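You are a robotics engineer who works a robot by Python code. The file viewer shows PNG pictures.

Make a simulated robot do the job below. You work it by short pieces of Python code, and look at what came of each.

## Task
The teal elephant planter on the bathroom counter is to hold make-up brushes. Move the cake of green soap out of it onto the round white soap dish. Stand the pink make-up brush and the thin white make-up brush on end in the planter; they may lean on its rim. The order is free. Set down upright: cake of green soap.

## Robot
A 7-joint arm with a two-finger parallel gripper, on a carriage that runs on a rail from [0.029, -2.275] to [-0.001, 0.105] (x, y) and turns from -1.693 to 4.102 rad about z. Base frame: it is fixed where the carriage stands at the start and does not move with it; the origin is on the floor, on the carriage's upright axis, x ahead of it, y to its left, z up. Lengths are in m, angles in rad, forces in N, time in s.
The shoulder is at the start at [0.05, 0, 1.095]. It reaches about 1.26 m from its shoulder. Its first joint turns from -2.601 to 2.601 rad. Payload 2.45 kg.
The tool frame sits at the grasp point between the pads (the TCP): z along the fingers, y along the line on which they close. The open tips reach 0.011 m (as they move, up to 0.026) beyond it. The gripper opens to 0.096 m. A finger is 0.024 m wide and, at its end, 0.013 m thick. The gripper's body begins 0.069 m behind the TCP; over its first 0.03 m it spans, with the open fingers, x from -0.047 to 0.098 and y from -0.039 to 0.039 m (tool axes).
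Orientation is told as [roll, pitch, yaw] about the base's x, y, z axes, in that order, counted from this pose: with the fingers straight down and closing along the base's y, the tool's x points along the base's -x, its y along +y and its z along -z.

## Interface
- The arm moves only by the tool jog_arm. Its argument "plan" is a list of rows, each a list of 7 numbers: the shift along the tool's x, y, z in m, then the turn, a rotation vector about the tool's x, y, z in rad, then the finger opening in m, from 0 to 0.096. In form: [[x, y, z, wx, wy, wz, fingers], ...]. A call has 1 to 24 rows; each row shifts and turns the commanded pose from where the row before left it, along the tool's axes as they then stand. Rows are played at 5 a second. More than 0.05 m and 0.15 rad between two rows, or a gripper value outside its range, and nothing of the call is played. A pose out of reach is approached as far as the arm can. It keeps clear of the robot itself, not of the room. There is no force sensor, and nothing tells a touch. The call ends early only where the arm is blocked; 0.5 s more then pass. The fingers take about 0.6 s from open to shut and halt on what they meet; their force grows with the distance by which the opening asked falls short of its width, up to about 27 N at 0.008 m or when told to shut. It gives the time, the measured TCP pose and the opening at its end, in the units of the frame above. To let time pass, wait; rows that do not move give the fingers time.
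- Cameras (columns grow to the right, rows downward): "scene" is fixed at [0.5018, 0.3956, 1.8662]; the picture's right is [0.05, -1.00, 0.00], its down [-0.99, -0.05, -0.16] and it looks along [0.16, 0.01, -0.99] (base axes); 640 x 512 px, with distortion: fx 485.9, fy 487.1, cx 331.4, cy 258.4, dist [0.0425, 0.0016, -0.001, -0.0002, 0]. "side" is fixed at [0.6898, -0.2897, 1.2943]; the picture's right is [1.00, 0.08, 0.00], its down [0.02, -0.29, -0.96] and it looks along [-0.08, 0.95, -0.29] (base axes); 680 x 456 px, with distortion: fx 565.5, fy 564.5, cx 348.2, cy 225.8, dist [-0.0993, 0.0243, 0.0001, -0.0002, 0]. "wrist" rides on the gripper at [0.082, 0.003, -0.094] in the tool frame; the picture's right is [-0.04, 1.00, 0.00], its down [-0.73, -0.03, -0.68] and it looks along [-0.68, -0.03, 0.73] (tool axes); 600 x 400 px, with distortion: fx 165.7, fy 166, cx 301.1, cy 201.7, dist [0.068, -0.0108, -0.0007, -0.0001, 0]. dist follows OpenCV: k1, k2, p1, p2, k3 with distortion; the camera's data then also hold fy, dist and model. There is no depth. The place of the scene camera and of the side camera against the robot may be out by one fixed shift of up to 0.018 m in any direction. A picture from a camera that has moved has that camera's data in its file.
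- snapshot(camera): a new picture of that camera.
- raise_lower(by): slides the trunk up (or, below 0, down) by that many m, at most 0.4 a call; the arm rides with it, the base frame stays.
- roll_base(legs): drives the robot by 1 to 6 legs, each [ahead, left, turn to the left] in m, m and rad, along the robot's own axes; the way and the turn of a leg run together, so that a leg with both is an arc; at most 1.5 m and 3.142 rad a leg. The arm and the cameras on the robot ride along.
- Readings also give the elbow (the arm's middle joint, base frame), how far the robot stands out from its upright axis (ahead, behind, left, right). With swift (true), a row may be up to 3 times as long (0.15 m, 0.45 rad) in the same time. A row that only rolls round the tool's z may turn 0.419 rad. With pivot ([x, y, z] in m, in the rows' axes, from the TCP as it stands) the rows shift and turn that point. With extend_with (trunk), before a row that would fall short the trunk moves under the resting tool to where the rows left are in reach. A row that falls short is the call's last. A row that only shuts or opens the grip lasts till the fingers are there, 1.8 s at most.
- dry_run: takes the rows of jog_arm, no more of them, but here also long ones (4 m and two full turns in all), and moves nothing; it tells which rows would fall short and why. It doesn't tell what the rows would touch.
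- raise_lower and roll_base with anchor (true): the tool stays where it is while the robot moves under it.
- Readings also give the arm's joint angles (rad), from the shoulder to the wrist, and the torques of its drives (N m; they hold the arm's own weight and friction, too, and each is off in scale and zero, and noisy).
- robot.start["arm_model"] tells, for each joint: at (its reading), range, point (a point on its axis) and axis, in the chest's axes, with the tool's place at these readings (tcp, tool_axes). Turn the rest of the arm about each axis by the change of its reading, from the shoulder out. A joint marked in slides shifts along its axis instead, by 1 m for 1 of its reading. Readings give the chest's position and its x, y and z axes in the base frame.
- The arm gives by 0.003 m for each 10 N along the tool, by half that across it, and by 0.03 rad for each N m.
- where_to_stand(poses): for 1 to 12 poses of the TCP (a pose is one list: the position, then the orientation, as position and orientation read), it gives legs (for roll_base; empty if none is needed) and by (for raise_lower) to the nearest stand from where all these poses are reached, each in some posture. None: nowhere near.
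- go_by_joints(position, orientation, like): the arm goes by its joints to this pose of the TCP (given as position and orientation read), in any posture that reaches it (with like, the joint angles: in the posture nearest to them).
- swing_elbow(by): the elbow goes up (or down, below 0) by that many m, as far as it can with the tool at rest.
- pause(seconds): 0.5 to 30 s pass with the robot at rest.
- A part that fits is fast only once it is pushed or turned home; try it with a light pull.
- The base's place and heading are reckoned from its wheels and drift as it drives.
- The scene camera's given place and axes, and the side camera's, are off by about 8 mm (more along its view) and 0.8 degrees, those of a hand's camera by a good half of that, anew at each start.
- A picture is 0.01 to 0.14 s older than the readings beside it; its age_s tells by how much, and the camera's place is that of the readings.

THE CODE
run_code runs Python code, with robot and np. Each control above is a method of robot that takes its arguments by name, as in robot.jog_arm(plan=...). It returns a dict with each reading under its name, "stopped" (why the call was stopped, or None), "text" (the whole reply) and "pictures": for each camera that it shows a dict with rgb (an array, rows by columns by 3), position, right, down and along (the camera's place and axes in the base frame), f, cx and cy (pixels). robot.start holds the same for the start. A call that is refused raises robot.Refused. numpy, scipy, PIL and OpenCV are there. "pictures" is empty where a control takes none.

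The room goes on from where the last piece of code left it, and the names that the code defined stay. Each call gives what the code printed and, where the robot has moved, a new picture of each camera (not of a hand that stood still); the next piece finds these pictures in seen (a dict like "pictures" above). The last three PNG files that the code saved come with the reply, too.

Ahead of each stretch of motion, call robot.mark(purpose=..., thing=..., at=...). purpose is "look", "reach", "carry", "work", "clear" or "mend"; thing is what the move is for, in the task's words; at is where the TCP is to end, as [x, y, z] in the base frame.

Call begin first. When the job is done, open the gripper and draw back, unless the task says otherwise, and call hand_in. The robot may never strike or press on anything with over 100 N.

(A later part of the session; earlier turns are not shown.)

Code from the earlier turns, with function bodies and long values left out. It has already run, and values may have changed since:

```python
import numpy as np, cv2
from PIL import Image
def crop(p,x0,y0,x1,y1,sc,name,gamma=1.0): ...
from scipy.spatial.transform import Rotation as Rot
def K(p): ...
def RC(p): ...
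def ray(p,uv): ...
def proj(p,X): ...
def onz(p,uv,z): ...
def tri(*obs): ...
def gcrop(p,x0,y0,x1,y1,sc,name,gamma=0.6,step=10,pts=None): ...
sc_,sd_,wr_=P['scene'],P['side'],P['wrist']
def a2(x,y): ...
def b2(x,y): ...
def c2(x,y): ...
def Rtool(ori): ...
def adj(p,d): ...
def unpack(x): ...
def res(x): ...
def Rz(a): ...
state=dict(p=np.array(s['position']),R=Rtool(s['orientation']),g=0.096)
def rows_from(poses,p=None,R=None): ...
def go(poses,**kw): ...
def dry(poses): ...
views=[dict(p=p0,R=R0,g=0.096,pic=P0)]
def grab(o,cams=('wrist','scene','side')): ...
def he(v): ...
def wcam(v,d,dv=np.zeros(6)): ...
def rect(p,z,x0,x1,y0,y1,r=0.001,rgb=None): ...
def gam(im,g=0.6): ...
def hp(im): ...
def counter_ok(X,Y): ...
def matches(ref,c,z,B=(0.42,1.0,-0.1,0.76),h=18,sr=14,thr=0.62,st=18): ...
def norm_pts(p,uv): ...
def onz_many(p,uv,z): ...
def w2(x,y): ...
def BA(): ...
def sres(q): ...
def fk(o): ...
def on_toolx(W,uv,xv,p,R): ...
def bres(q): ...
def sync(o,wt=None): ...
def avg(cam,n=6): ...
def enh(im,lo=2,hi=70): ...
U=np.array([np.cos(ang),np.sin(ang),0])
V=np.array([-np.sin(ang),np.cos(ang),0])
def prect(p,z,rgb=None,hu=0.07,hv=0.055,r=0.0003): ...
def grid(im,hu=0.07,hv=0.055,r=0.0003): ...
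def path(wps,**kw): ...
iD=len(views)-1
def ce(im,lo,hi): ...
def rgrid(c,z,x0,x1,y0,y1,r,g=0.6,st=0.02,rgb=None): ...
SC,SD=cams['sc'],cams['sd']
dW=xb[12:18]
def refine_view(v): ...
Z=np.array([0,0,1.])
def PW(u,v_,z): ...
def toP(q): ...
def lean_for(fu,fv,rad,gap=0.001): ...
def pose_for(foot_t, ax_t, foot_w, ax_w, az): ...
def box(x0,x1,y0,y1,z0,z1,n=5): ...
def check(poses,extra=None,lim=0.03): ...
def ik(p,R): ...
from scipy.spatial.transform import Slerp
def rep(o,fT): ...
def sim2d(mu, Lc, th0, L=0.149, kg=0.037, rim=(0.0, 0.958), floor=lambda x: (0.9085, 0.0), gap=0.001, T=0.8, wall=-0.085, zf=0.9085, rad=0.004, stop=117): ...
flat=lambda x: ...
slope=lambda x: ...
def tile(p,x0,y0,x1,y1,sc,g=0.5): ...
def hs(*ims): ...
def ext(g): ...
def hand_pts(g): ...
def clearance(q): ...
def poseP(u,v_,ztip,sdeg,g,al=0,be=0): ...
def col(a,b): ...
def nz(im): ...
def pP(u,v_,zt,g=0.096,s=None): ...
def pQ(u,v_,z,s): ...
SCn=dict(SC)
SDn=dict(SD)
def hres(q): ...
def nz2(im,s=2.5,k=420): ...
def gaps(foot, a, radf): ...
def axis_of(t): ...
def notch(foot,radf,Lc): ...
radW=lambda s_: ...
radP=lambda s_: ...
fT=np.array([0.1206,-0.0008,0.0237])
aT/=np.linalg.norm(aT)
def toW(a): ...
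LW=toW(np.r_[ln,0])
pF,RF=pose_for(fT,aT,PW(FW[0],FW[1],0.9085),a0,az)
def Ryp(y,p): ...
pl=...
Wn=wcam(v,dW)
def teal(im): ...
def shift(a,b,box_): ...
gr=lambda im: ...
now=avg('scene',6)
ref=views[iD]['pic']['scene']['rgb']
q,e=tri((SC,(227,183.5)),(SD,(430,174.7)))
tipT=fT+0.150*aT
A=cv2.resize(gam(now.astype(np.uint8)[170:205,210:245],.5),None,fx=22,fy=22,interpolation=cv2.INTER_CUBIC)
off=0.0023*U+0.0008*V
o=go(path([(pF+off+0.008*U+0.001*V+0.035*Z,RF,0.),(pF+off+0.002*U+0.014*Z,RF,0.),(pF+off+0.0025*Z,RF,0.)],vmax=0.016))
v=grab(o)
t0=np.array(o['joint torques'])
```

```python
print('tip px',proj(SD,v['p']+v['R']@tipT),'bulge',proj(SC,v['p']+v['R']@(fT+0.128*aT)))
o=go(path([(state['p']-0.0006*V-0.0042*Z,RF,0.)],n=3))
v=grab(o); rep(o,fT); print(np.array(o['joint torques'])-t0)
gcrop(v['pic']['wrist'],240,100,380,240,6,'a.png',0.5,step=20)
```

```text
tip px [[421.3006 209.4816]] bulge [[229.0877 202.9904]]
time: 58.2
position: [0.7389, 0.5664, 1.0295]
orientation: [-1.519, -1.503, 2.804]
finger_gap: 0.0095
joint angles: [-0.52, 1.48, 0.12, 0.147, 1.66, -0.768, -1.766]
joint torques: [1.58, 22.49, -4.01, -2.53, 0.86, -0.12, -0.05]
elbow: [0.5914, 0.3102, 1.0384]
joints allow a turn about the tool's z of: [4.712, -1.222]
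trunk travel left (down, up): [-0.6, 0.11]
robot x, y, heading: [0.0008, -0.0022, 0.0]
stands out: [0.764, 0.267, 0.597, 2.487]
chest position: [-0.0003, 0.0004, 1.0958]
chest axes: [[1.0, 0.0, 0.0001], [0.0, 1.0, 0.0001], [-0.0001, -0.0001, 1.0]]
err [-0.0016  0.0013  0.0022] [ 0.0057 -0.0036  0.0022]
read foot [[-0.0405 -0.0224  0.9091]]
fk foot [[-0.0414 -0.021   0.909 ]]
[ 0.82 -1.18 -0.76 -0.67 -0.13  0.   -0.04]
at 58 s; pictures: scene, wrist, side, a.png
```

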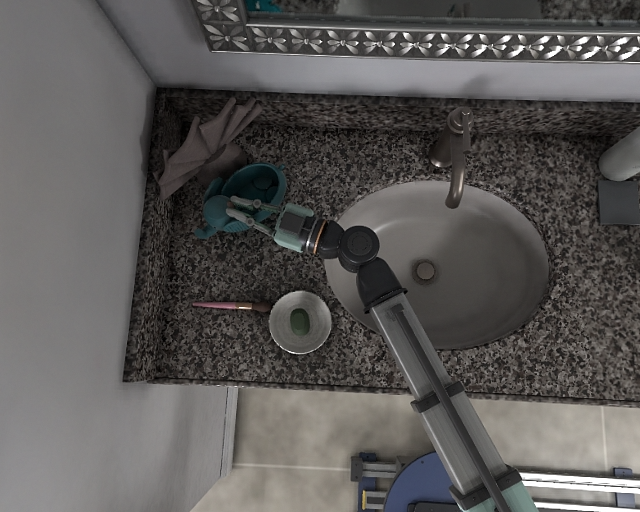

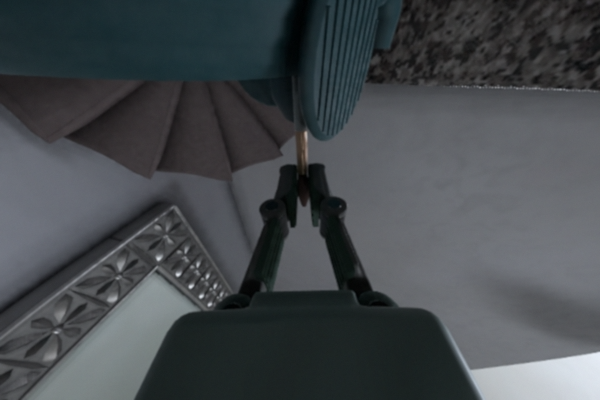

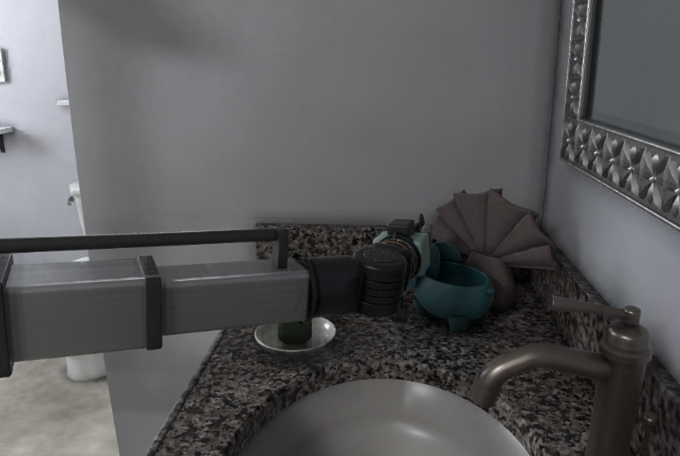

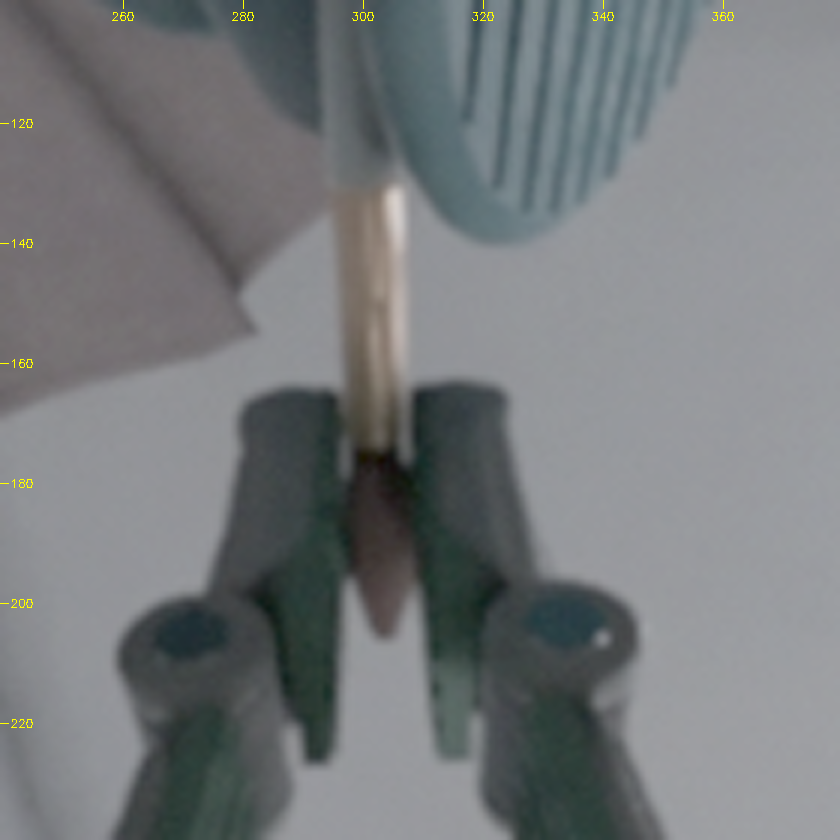

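```python
robot.mark(purpose='work',thing='thin white make-up brush',at=list(map(float,state['p']+0.012*LW)))
o=go([(state['p'],RF,0.021)])
v=grab(o)
def shots():
    global Wn,SCn,SDn
    Wn=wcam(v,dW); Wn['rgb']=avg('wrist',3).astype(np.uint8); SCn=dict(SC); SCn['rgb']=avg('scene',3).astype(np.uint8); SDn=dict(SD); SDn['rgb']=avg('side',3).astype(np.uint8)
shots()
gcrop(Wn,240,60,380,240,6,'a.png',0.5,step=20); gcrop(SDn,390,195,470,295,9,'b.png',0.6); gcrop(SCn,205,180,275,240,13,'c.png',0.5)
```

```text
time: 58.7
position: [0.7386, 0.5667, 1.0277]
orientation: [-1.534, -1.502, 2.82]
finger_gap: 0.0206
joint angles: [-0.518, 1.478, 0.12, 0.147, 1.663, -0.768, -1.77]
joint torques: [0.57, 24.0, -3.78, -2.59, 0.96, -0.12, 0.0]
elbow: [0.5916, 0.3083, 1.0375]
joints allow a turn about the tool's z of: [4.712, -1.222]
trunk travel left (down, up): [-0.6, 0.11]
robot x, y, heading: [0.0008, -0.0022, 0.0]
stands out: [0.77, 0.267, 0.599, 2.487]
chest position: [-0.0002, 0.0005, 1.0958]
chest axes: [[1.0, 0.0, 0.0], [0.0, 1.0, 0.0], [0.0, 0.0, 1.0]]
err [-0.0019  0.0016  0.0004] [ 0.0063 -0.0049  0.0032]
at 59 s; pictures: scene, wrist, side, a.png, b.png, c.png
```

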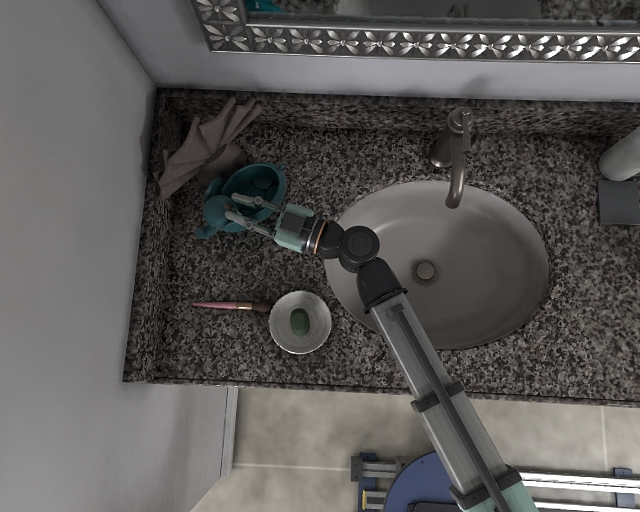

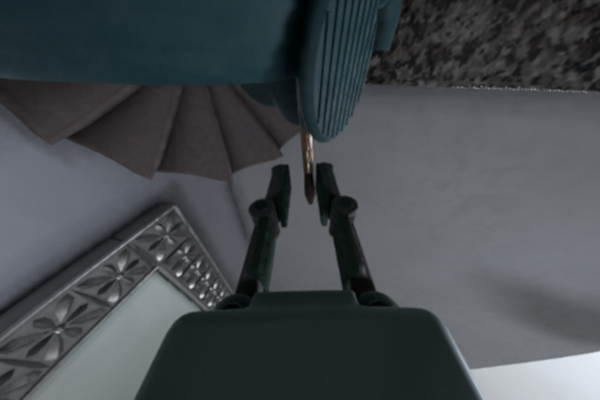

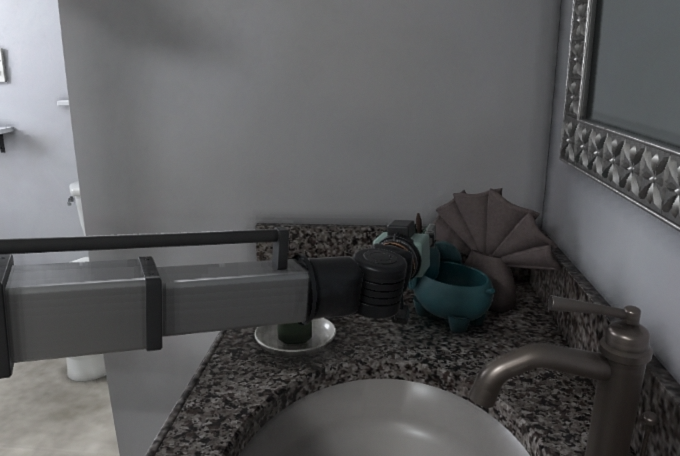

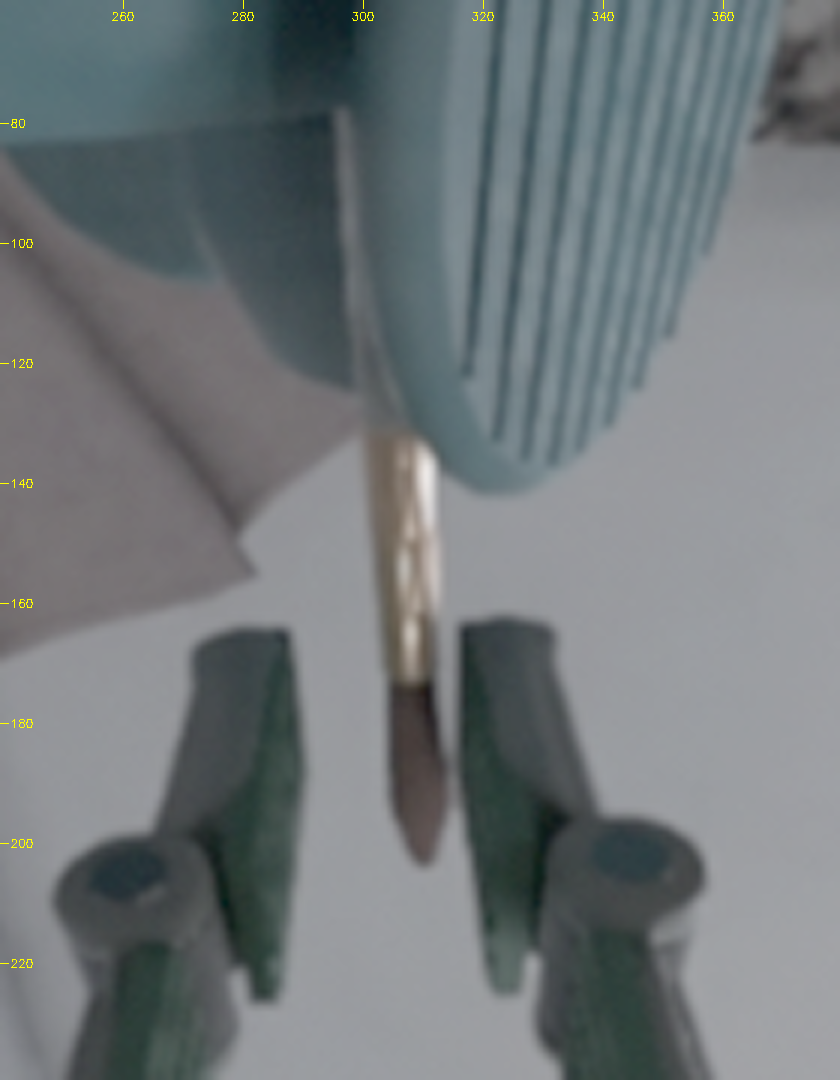

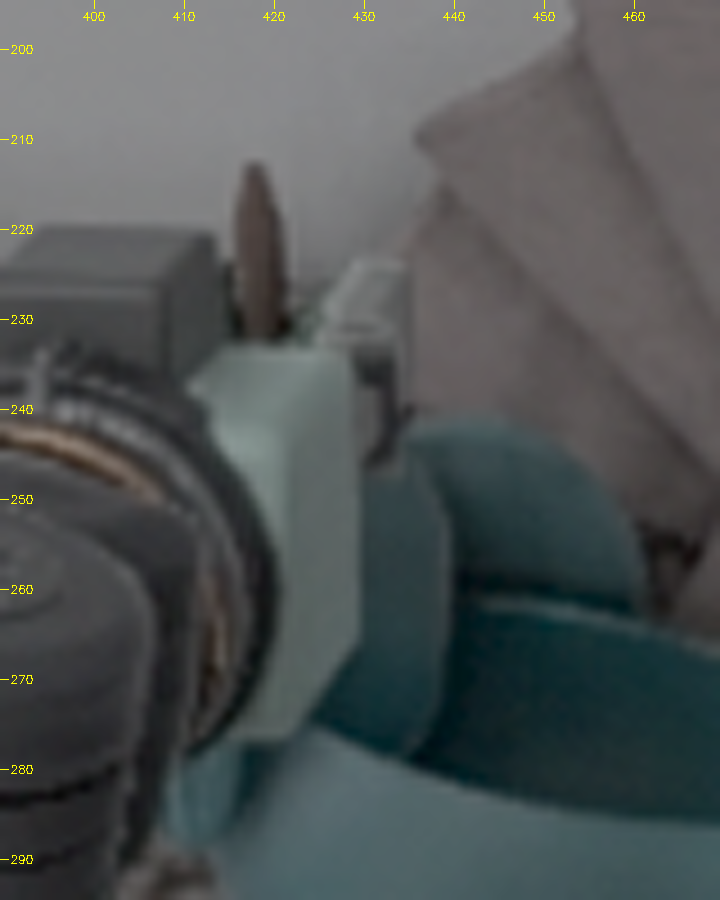

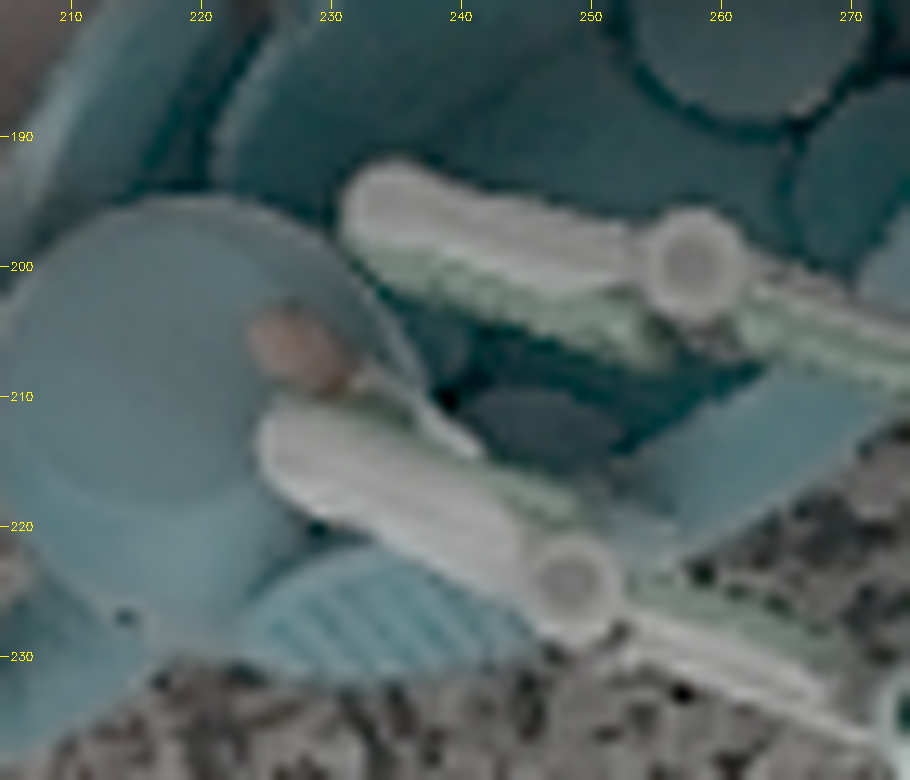

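```python
p_=state['p'].copy(); hd=RF[:,2]
o=go([(p_+0.0072*f_*LW+0.001*f_*hd,RF,0.021) for f_ in np.linspace(1/7,1,7)])
v=grab(o); shots()
gcrop(Wn,240,60,380,240,6,'a.png',0.5,step=20); gcrop(SDn,390,195,470,295,9,'b.png',0.6); gcrop(SCn,205,180,275,240,13,'c.png',0.5)
```

```text
time: 60.4
position: [0.7325, 0.5686, 1.0259]
orientation: [-1.531, -1.503, 2.813]
finger_gap: 0.0206
joint angles: [-0.525, 1.477, 0.119, 0.143, 1.665, -0.761, -1.773]
joint torques: [0.36, 23.26, -4.17, -2.62, 1.09, -0.04, -0.04]
elbow: [0.5858, 0.3094, 1.0368]
joints allow a turn about the tool's z of: [4.712, -1.222]
trunk travel left (down, up): [-0.6, 0.11]
robot x, y, heading: [0.0008, -0.0022, 0.0]
stands out: [0.763, 0.267, 0.6, 2.487]
chest position: [-0.0002, 0.0005, 1.0958]
chest axes: [[1.0, 0.0, 0.0], [0.0, 1.0, 0.0], [0.0, 0.0, 1.0]]
err [-0.0014  0.0005 -0.0014] [ 0.0064 -0.0039 -0.0008]
at 60 s; pictures: scene, wrist, side, a.png, b.png, c.png
```

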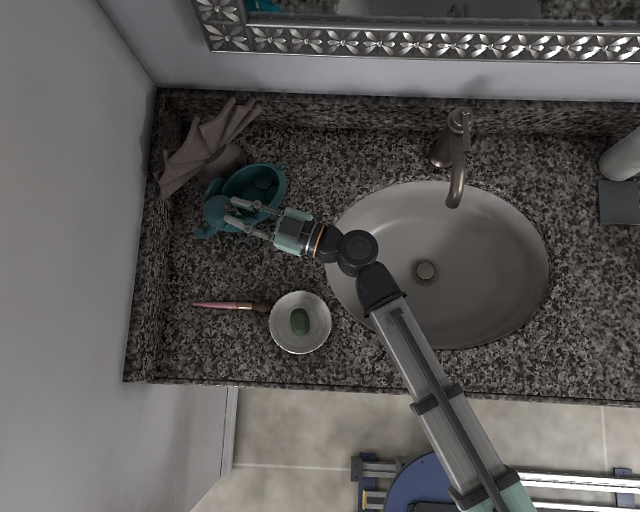

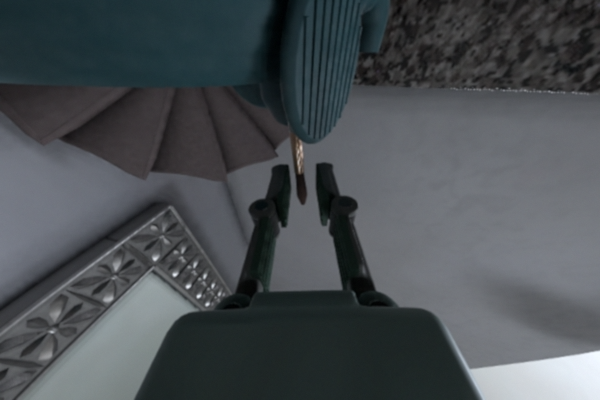

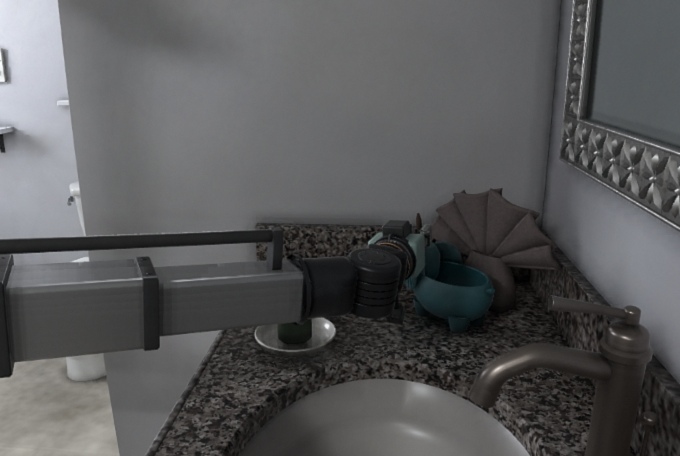

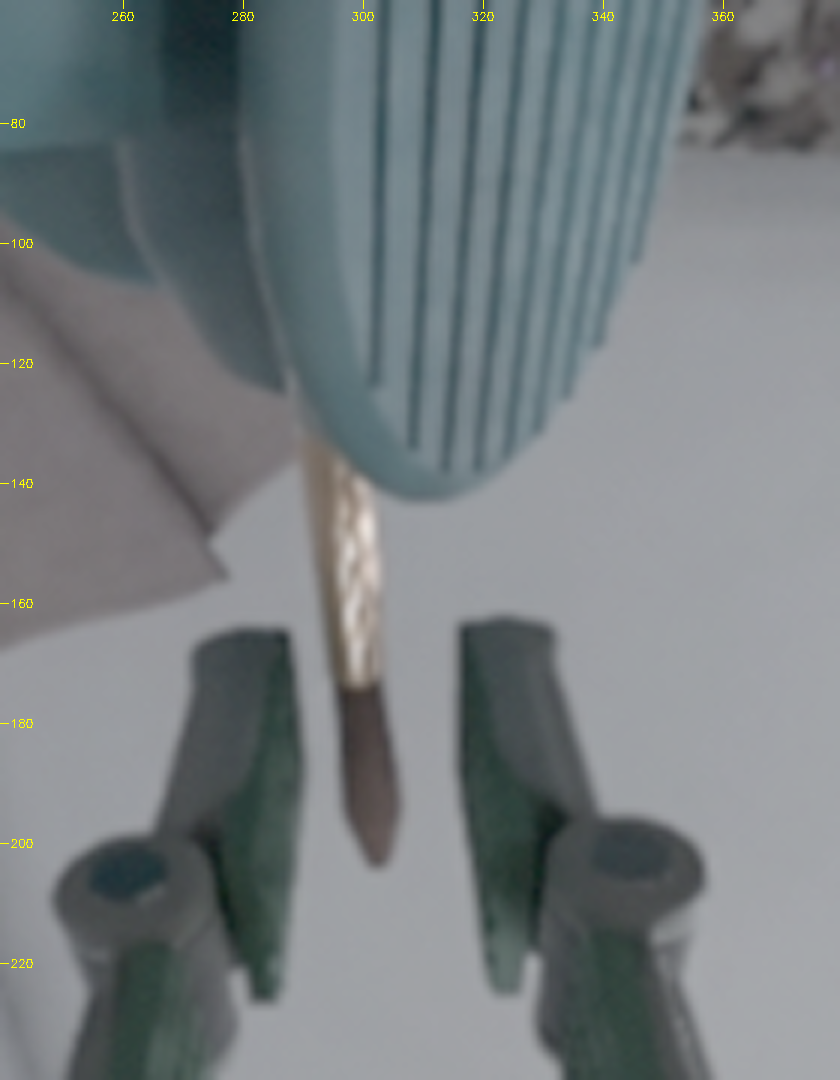

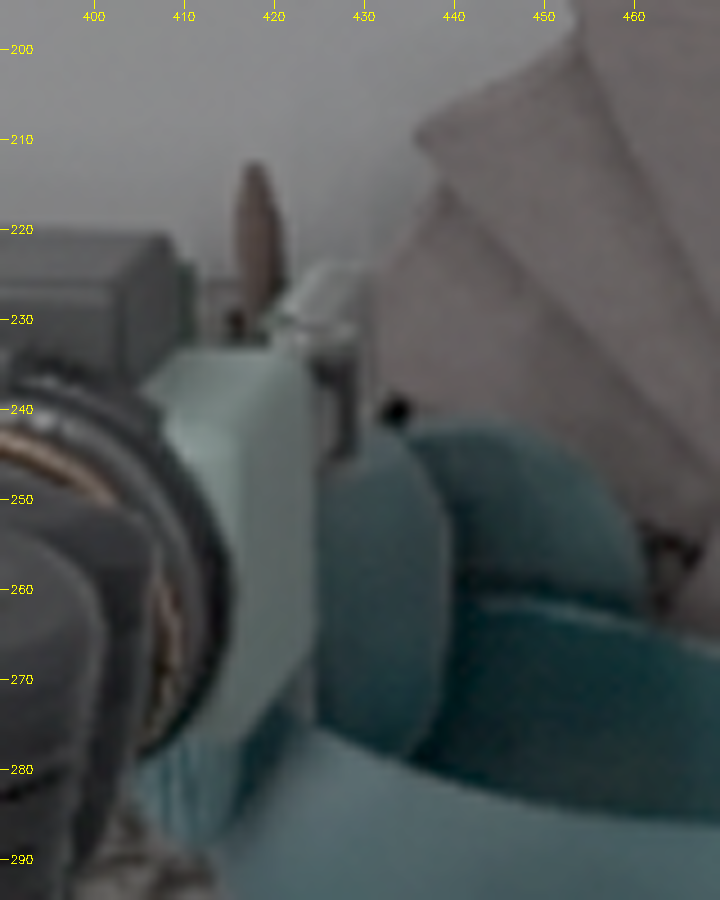

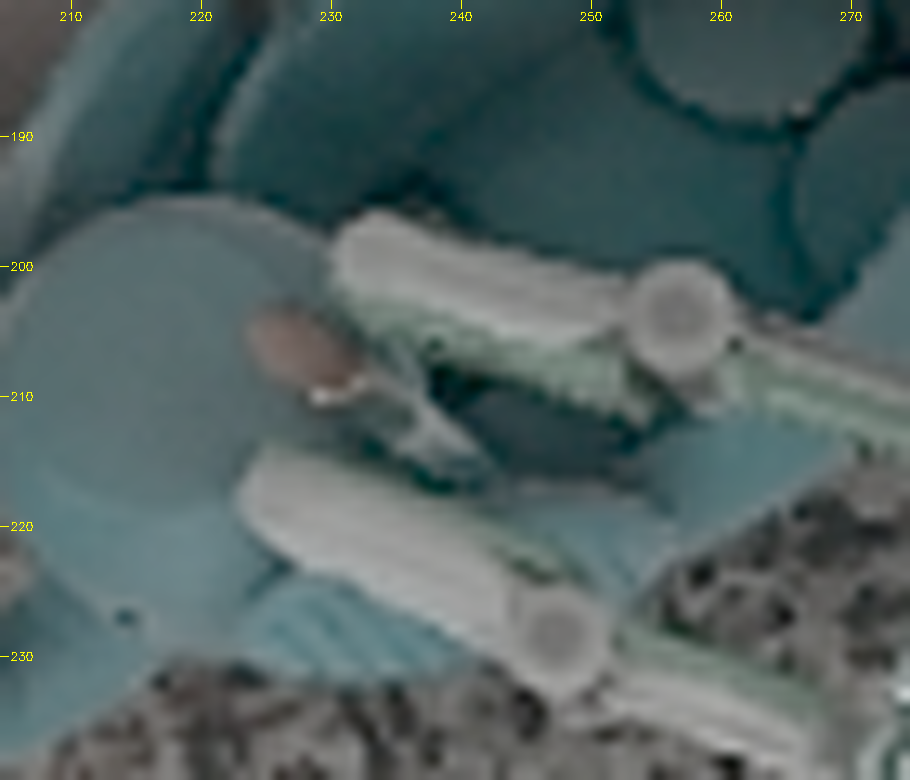

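```python
w0,s0,c0=Wn['rgb'].copy(),SDn['rgb'].copy(),SCn['rgb'].copy()
r=robot.pause(seconds=12); print(r['time']); shots()
print('wrist',shift(gr(w0),gr(Wn['rgb']),(292,168,312,210)),'side',shift(gr(s0),gr(SDn['rgb']),(412,208,425,226)),'scene',shift(gr(c0),gr(SCn['rgb']),(221,201,232,210)))
q,e=tri((SC,(225,204.8)),(SD,(417.7,212.7)),(Wn,(302.3,204))); print(toP(q),e)
gcrop(Wn,240,100,380,240,6,'a.png',0.5,step=20)
```

```text
72.4
wrist [-0.1   0.16] side [0.01 0.01] scene [-0.14  0.06]
[[-0.0553 -0.0302  1.0553]] [0.0008, 0.0005, 0.0006]
at 72 s; pictures: scene, wrist, side, a.png
```

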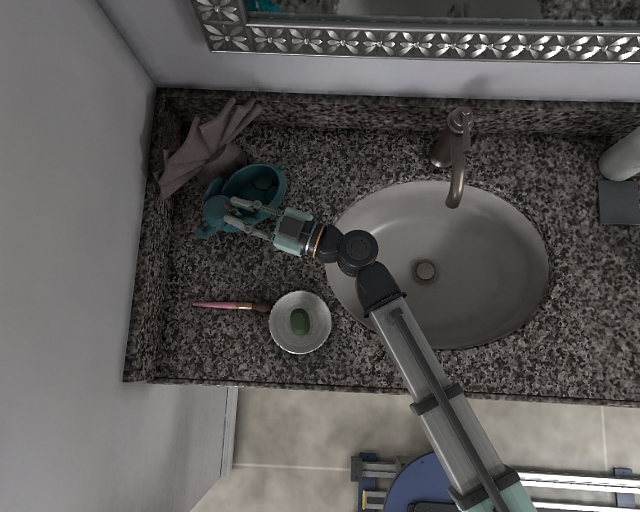

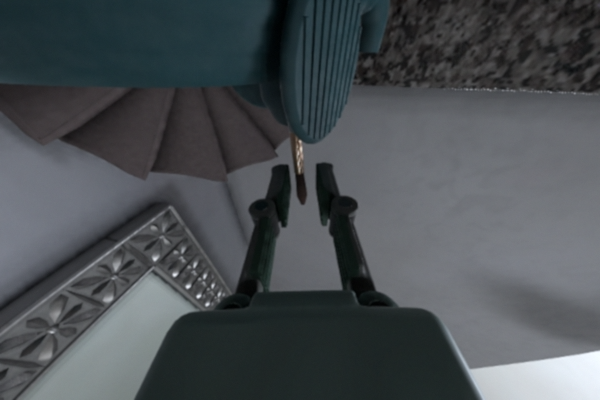

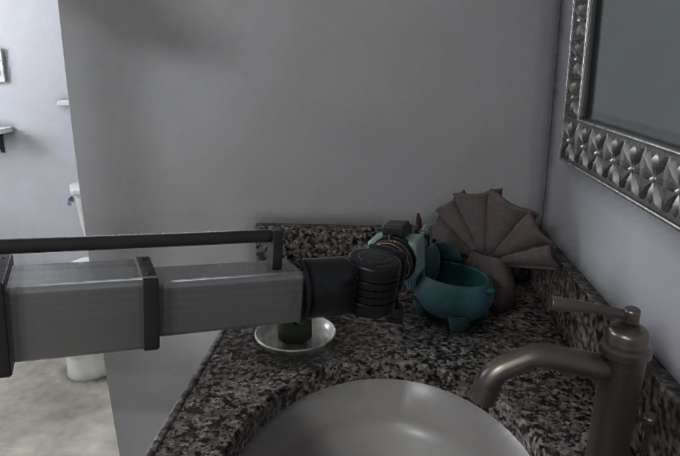

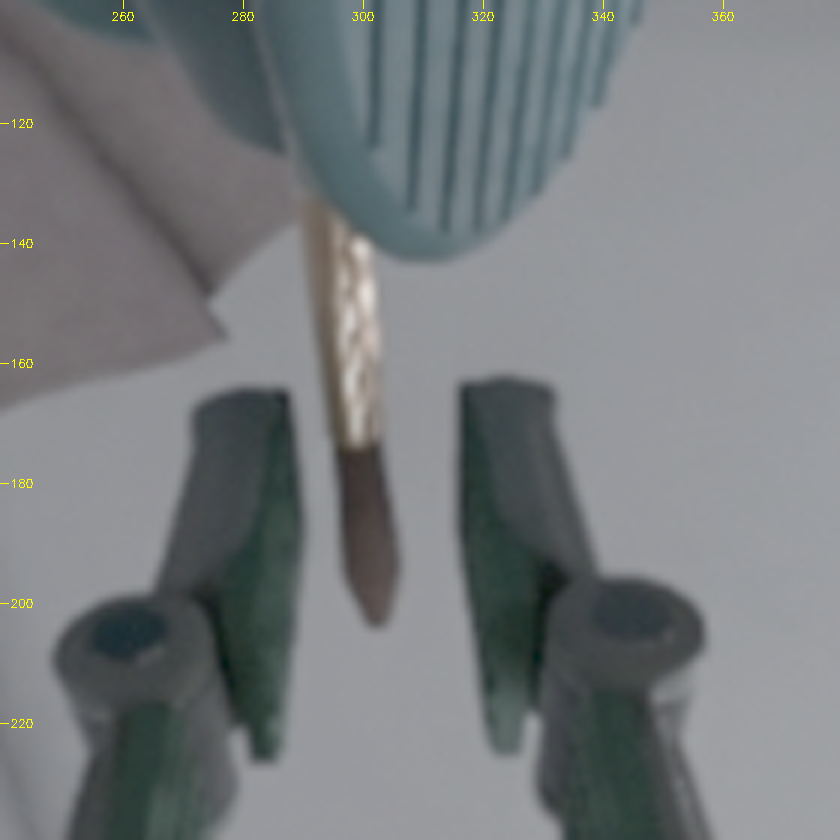

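```python
_cl=clearance
WF_=PW(-0.0405,-0.0226,0.907); WT_=PW(-0.0553,-0.0302,1.0553)
def clearance(q):
    d=_cl(q); a=WT_-WF_; t=np.clip((q-WF_)@a/(a@a),0,1); d['WHITE']=np.linalg.norm(q-WF_-t[:,None]*a,axis=1)-0.005; return d
al=np.radians(20); Rp=Ryp(np.radians(90.7),al)
corner=np.array([0.5789,0.5697,0.8815]); pP_=corner-Rp@np.array([0.012,0,0.0253]); print(pP_)
robot.mark(purpose='clear',thing='thin white make-up brush',at=list(map(float,state['p']-0.05*RF[:,2])))
sl=Slerp([0,1],Rot.from_matrix([RF,Rp]))
hd=RF[:,2]
pl1=[(state['p']-d_*hd,RF,g) for d_,g in ((0.004,0.021),(0.014,0.026),(0.03,0.034))]
st=dict(state); state.update(p=pl1[-1][0],g=0.034)
pre=pP_-0.04*Rp[:,2]
pl2=path([(st['p']-0.055*hd+[-0.012,0,0.006],sl(0.08).as_matrix(),0.034),(np.array([0.635,0.515,1.02]),sl(0.6).as_matrix(),0.034),(pP_-0.075*Rp[:,2]+[0.004,0,0],Rp,0.034),(pre,Rp,0.034)],vmax=0.035,wmax=0.135)
state.update(st)
check(pl1,lim=0.03); check(pl2,lim=0.035); check([(pP_,Rp,0.034),(pP_,Rp,0.014)],lim=0.035); dry(pl1+pl2+[(pP_,Rp,0.034)])
```

```text
[0.5789 0.5723 0.9094]
{('finger', 'WHITE'): (0.0045, 0), ('knuckle', 'ears'): (0.0164, 0), ('finger', 'ears'): (0.0203, 2), ('finger', 'head'): (0.0205, 0), ('link', 'ears'): (0.0212, 0)}
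{('finger', 'ears'): (0.0233, 0), ('finger', 'dish'): (0.0283, 12)}
{('finger', 'counter'): (0.0021, 0), ('camera', 'soap'): (0.015, 1), ('knuckle', 'dish'): (0.0236, 0), ('link', 'dish'): (0.0279, 1), ('body', 'soap'): (0.028, 0), ('finger', 'dish'): (0.0288, 1)}
17 every row is in reach
at 72 s; pictures: scene, wrist, side
```

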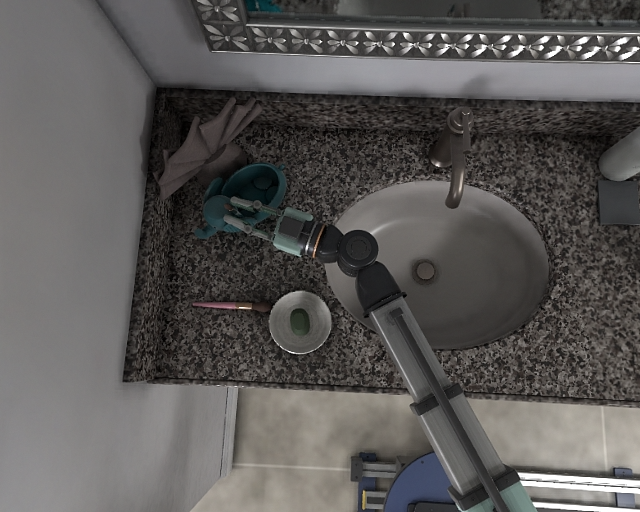

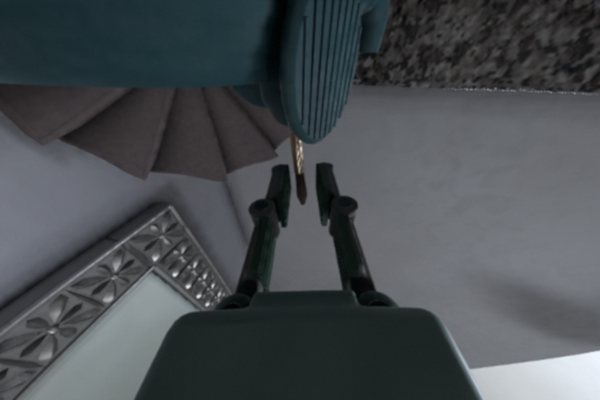

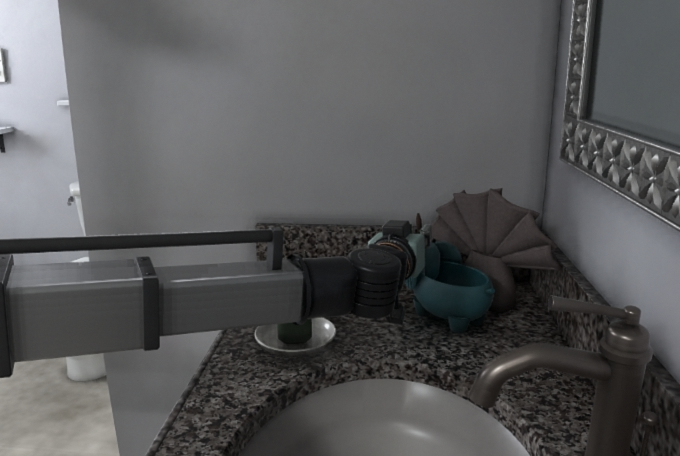

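```python
o=go(pl1)
robot.mark(purpose='reach',thing='pink make-up brush',at=list(map(float,pP_)))
o=go(pl2); v=grab(o); Wn,pv,Rv=refine_view(v)
gcrop(v['pic']['wrist'],220,60,380,260,5,'a.png',0.6,step=20)
gcrop(v['pic']['side'],380,195,510,340,7,'b.png',0.55); gcrop(v['pic']['scene'],190,155,290,245,10,'c.png',0.5)
```

```text
time: 73.5
position: [0.7234, 0.5389, 1.026]
orientation: [-1.526, -1.503, 2.809]
finger_gap: 0.0333
joint angles: [-0.496, 1.473, 0.106, 0.133, 1.663, -0.792, -1.773]
joint torques: [1.11, 22.8, -4.19, -2.83, 1.01, -0.23, 0.0]
elbow: [0.5742, 0.2867, 1.0339]
joints allow a turn about the tool's z of: [4.712, -1.222]
trunk travel left (down, up): [-0.6, 0.11]
robot x, y, heading: [0.0008, -0.0022, 0.0]
stands out: [0.76, 0.267, 0.572, 2.487]
chest position: [-0.0002, 0.0006, 1.0958]
chest axes: [[1.0, 0.0, 0.0], [0.0, 1.0, -0.0001], [0.0, 0.0001, 1.0]]
err [-0.002  -0.0005 -0.0016] [ 0.0061 -0.0038  0.0002]
time: 76.6
position: [0.5782, 0.5584, 0.9467]
orientation: [-0.004, -0.351, 1.586]
finger_gap: 0.0333
joint angles: [-0.74, 1.648, 0.117, 0.141, 0.262, -1.412, -0.855]
joint torques: [0.32, 22.61, 3.02, 2.73, 0.51, 0.49, -0.06]
elbow: [0.5038, 0.4167, 1.1425]
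joints allow a turn about the tool's z of: [3.84, -2.094]
trunk travel left (down, up): [-0.6, 0.11]
robot x, y, heading: [0.0008, -0.0022, 0.0]
stands out: [0.631, 0.267, 0.579, 2.487]
chest position: [-0.0002, 0.0005, 1.0958]
chest axes: [[1.0, 0.0, 0.0], [0.0, 1.0, 0.0], [0.0, 0.0, 1.0]]
err [-0.0008 -0.0002 -0.0003] [ 0.002  -0.0037  0.0016]
matches 108 corr [ 0.0001 -0.0006 -0.0004  0.0011 -0.0001 -0.0001]
at 77 s; pictures: scene, wrist, side, a.png, b.png, c.png
```

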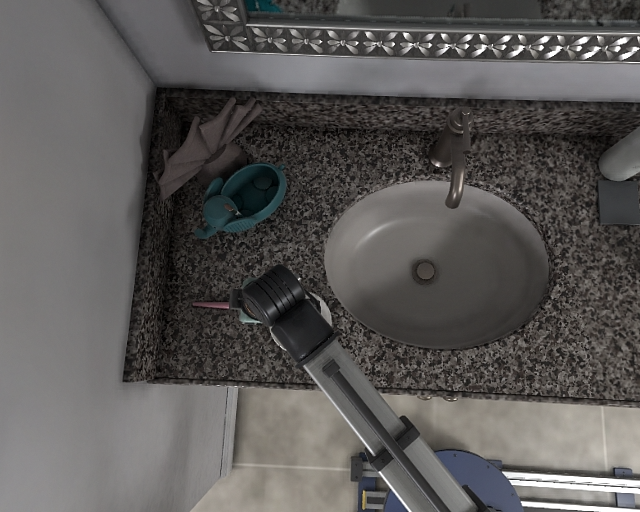

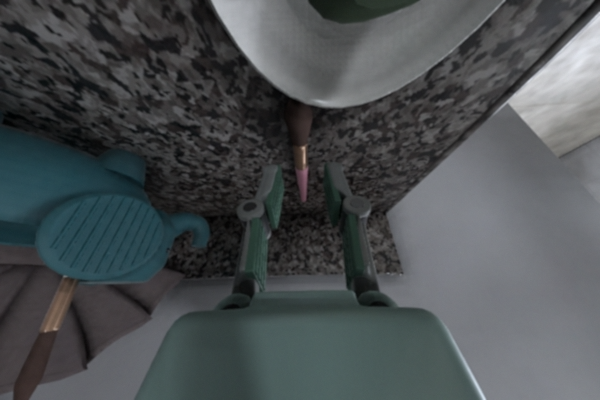

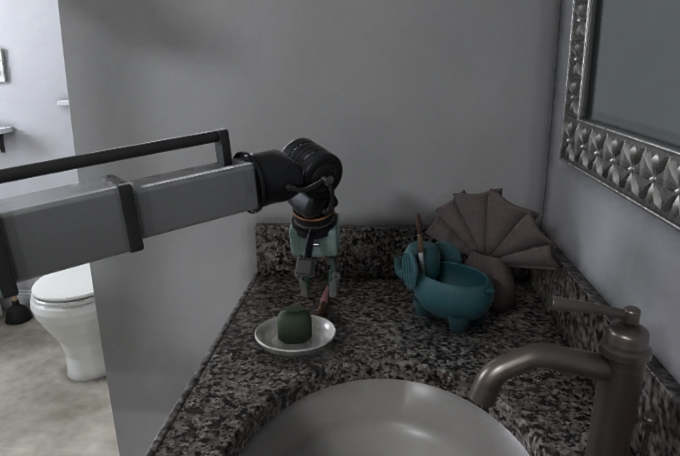

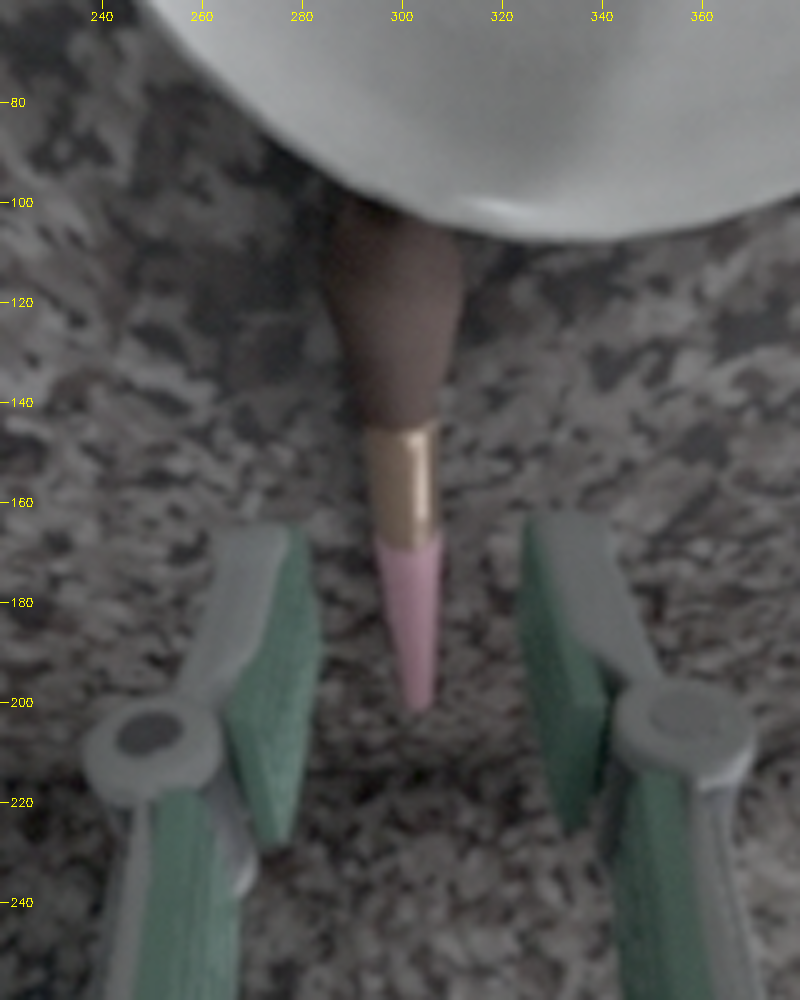

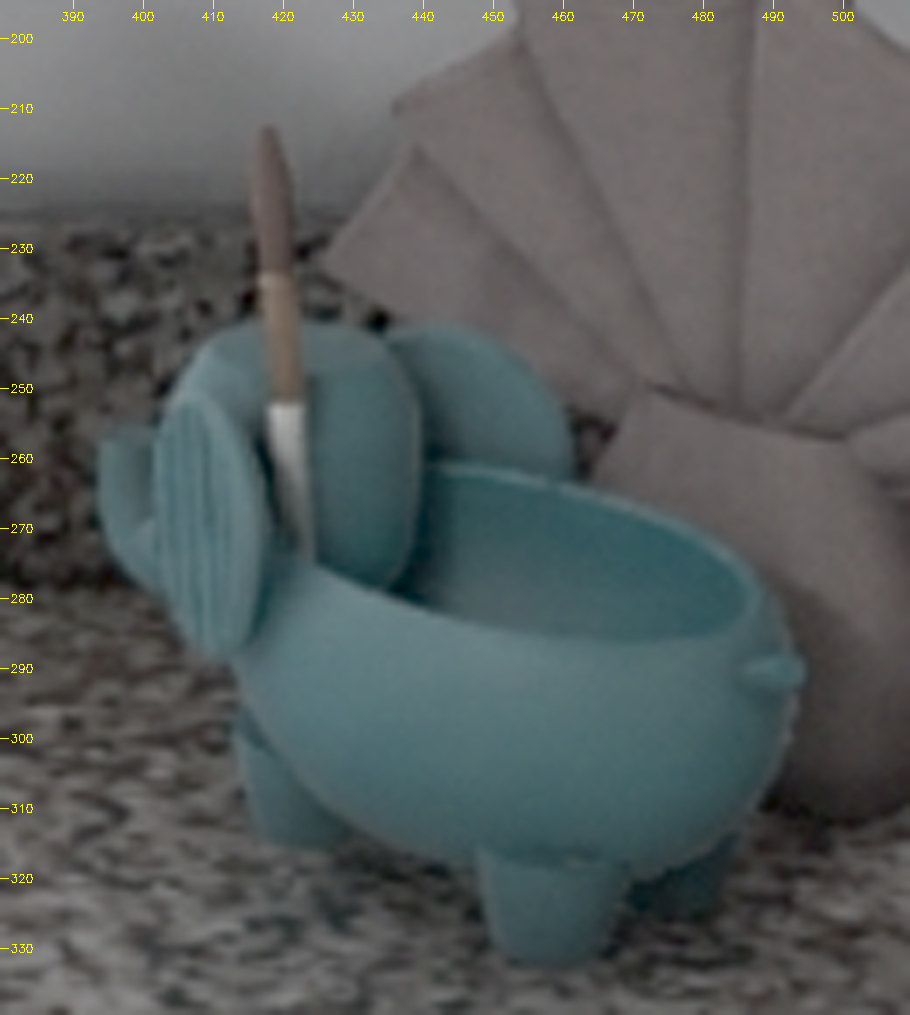

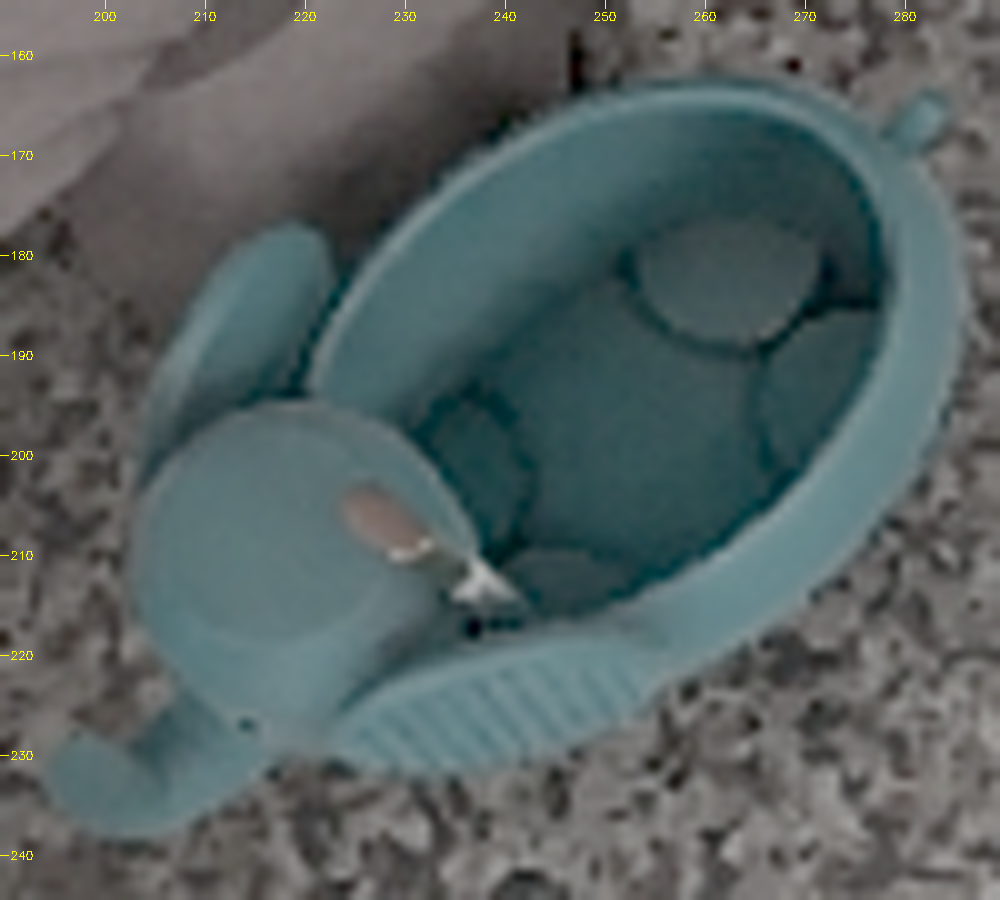

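```python
for uv,z in (((303.3,201.5),0.8835),((301.3,167.5),0.8875),((300,144),0.889),((298.5,115),0.890)):
    q=onz(Wn,uv,z); print(q,Rv.T@(q-pv))
dy=np.mean([(Rv.T@(onz(Wn,uv,z)-pv))[1] for uv,z in (((301.3,167.5),0.8875),((300,144),0.889))]); print(dy)
pg=pP_+dy*Rp[:,1]+0.0007*Z
o=go(path([(pg,Rp,0.024)],vmax=0.016))
o=go([(pg,Rp,0.004)]); v=grab(o)
gcrop(v['pic']['wrist'],240,100,370,250,6,'a.png',0.6,step=20)
gcrop(v['pic']['side'],280,240,360,340,9,'b.png',0.6)
```

```text
[0.5787 0.6856 0.8835] [-0.0983 -0.0019  0.103 ]
[0.5796 0.5979 0.8875] [-0.0173 -0.0016  0.069 ]
[0.5799 0.5636 0.889 ] [ 0.0143 -0.0014  0.0558]
[0.5801 0.5355 0.89  ] [ 0.0404 -0.0012  0.0451]
-0.0015276142369191996
time: 77.9
position: [0.58, 0.5723, 0.9099]
orientation: [-0.004, -0.353, 1.586]
finger_gap: 0.024
joint angles: [-0.754, 1.597, 0.122, 0.145, 0.262, -1.358, -0.857]
joint torques: [0.41, 22.83, 0.98, 1.25, 0.37, 0.52, 0.0]
elbow: [0.5064, 0.4314, 1.1116]
joints allow a turn about the tool's z of: [3.84, -2.094]
trunk travel left (down, up): [-0.6, 0.11]
robot x, y, heading: [0.0008, -0.0022, 0.0]
stands out: [0.633, 0.267, 0.593, 2.487]
chest position: [-0.0002, 0.0005, 1.0958]
chest axes: [[1.0, 0.0, 0.0], [0.0, 1.0, 0.0], [0.0, 0.0, 1.0]]
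err [-0.0004 -0.     -0.0002] [ 0.004  -0.0037  0.0016]
time: 78.7
position: [0.5803, 0.5718, 0.9091]
orientation: [-0.004, -0.353, 1.586]
finger_gap: 0.0183
joint angles: [-0.754, 1.595, 0.122, 0.145, 0.262, -1.358, -0.857]
joint torques: [0.67, 22.74, 0.9, 1.45, 0.33, 0.32, -0.02]
elbow: [0.5078, 0.4285, 1.1103]
joints allow a turn about the tool's z of: [3.84, -2.094]
trunk travel left (down, up): [-0.6, 0.11]
robot x, y, heading: [0.0008, -0.0022, 0.0]
stands out: [0.632, 0.267, 0.593, 2.487]
chest position: [-0.0002, 0.0005, 1.0958]
chest axes: [[1.0, 0.0, 0.0], [0.0, 1.0, 0.0], [0.0, 0.0, 1.0]]
err [-0.0001 -0.0005 -0.001 ] [ 0.004  -0.0037  0.0016]
at 79 s; pictures: scene, wrist, side, a.png, b.png
```

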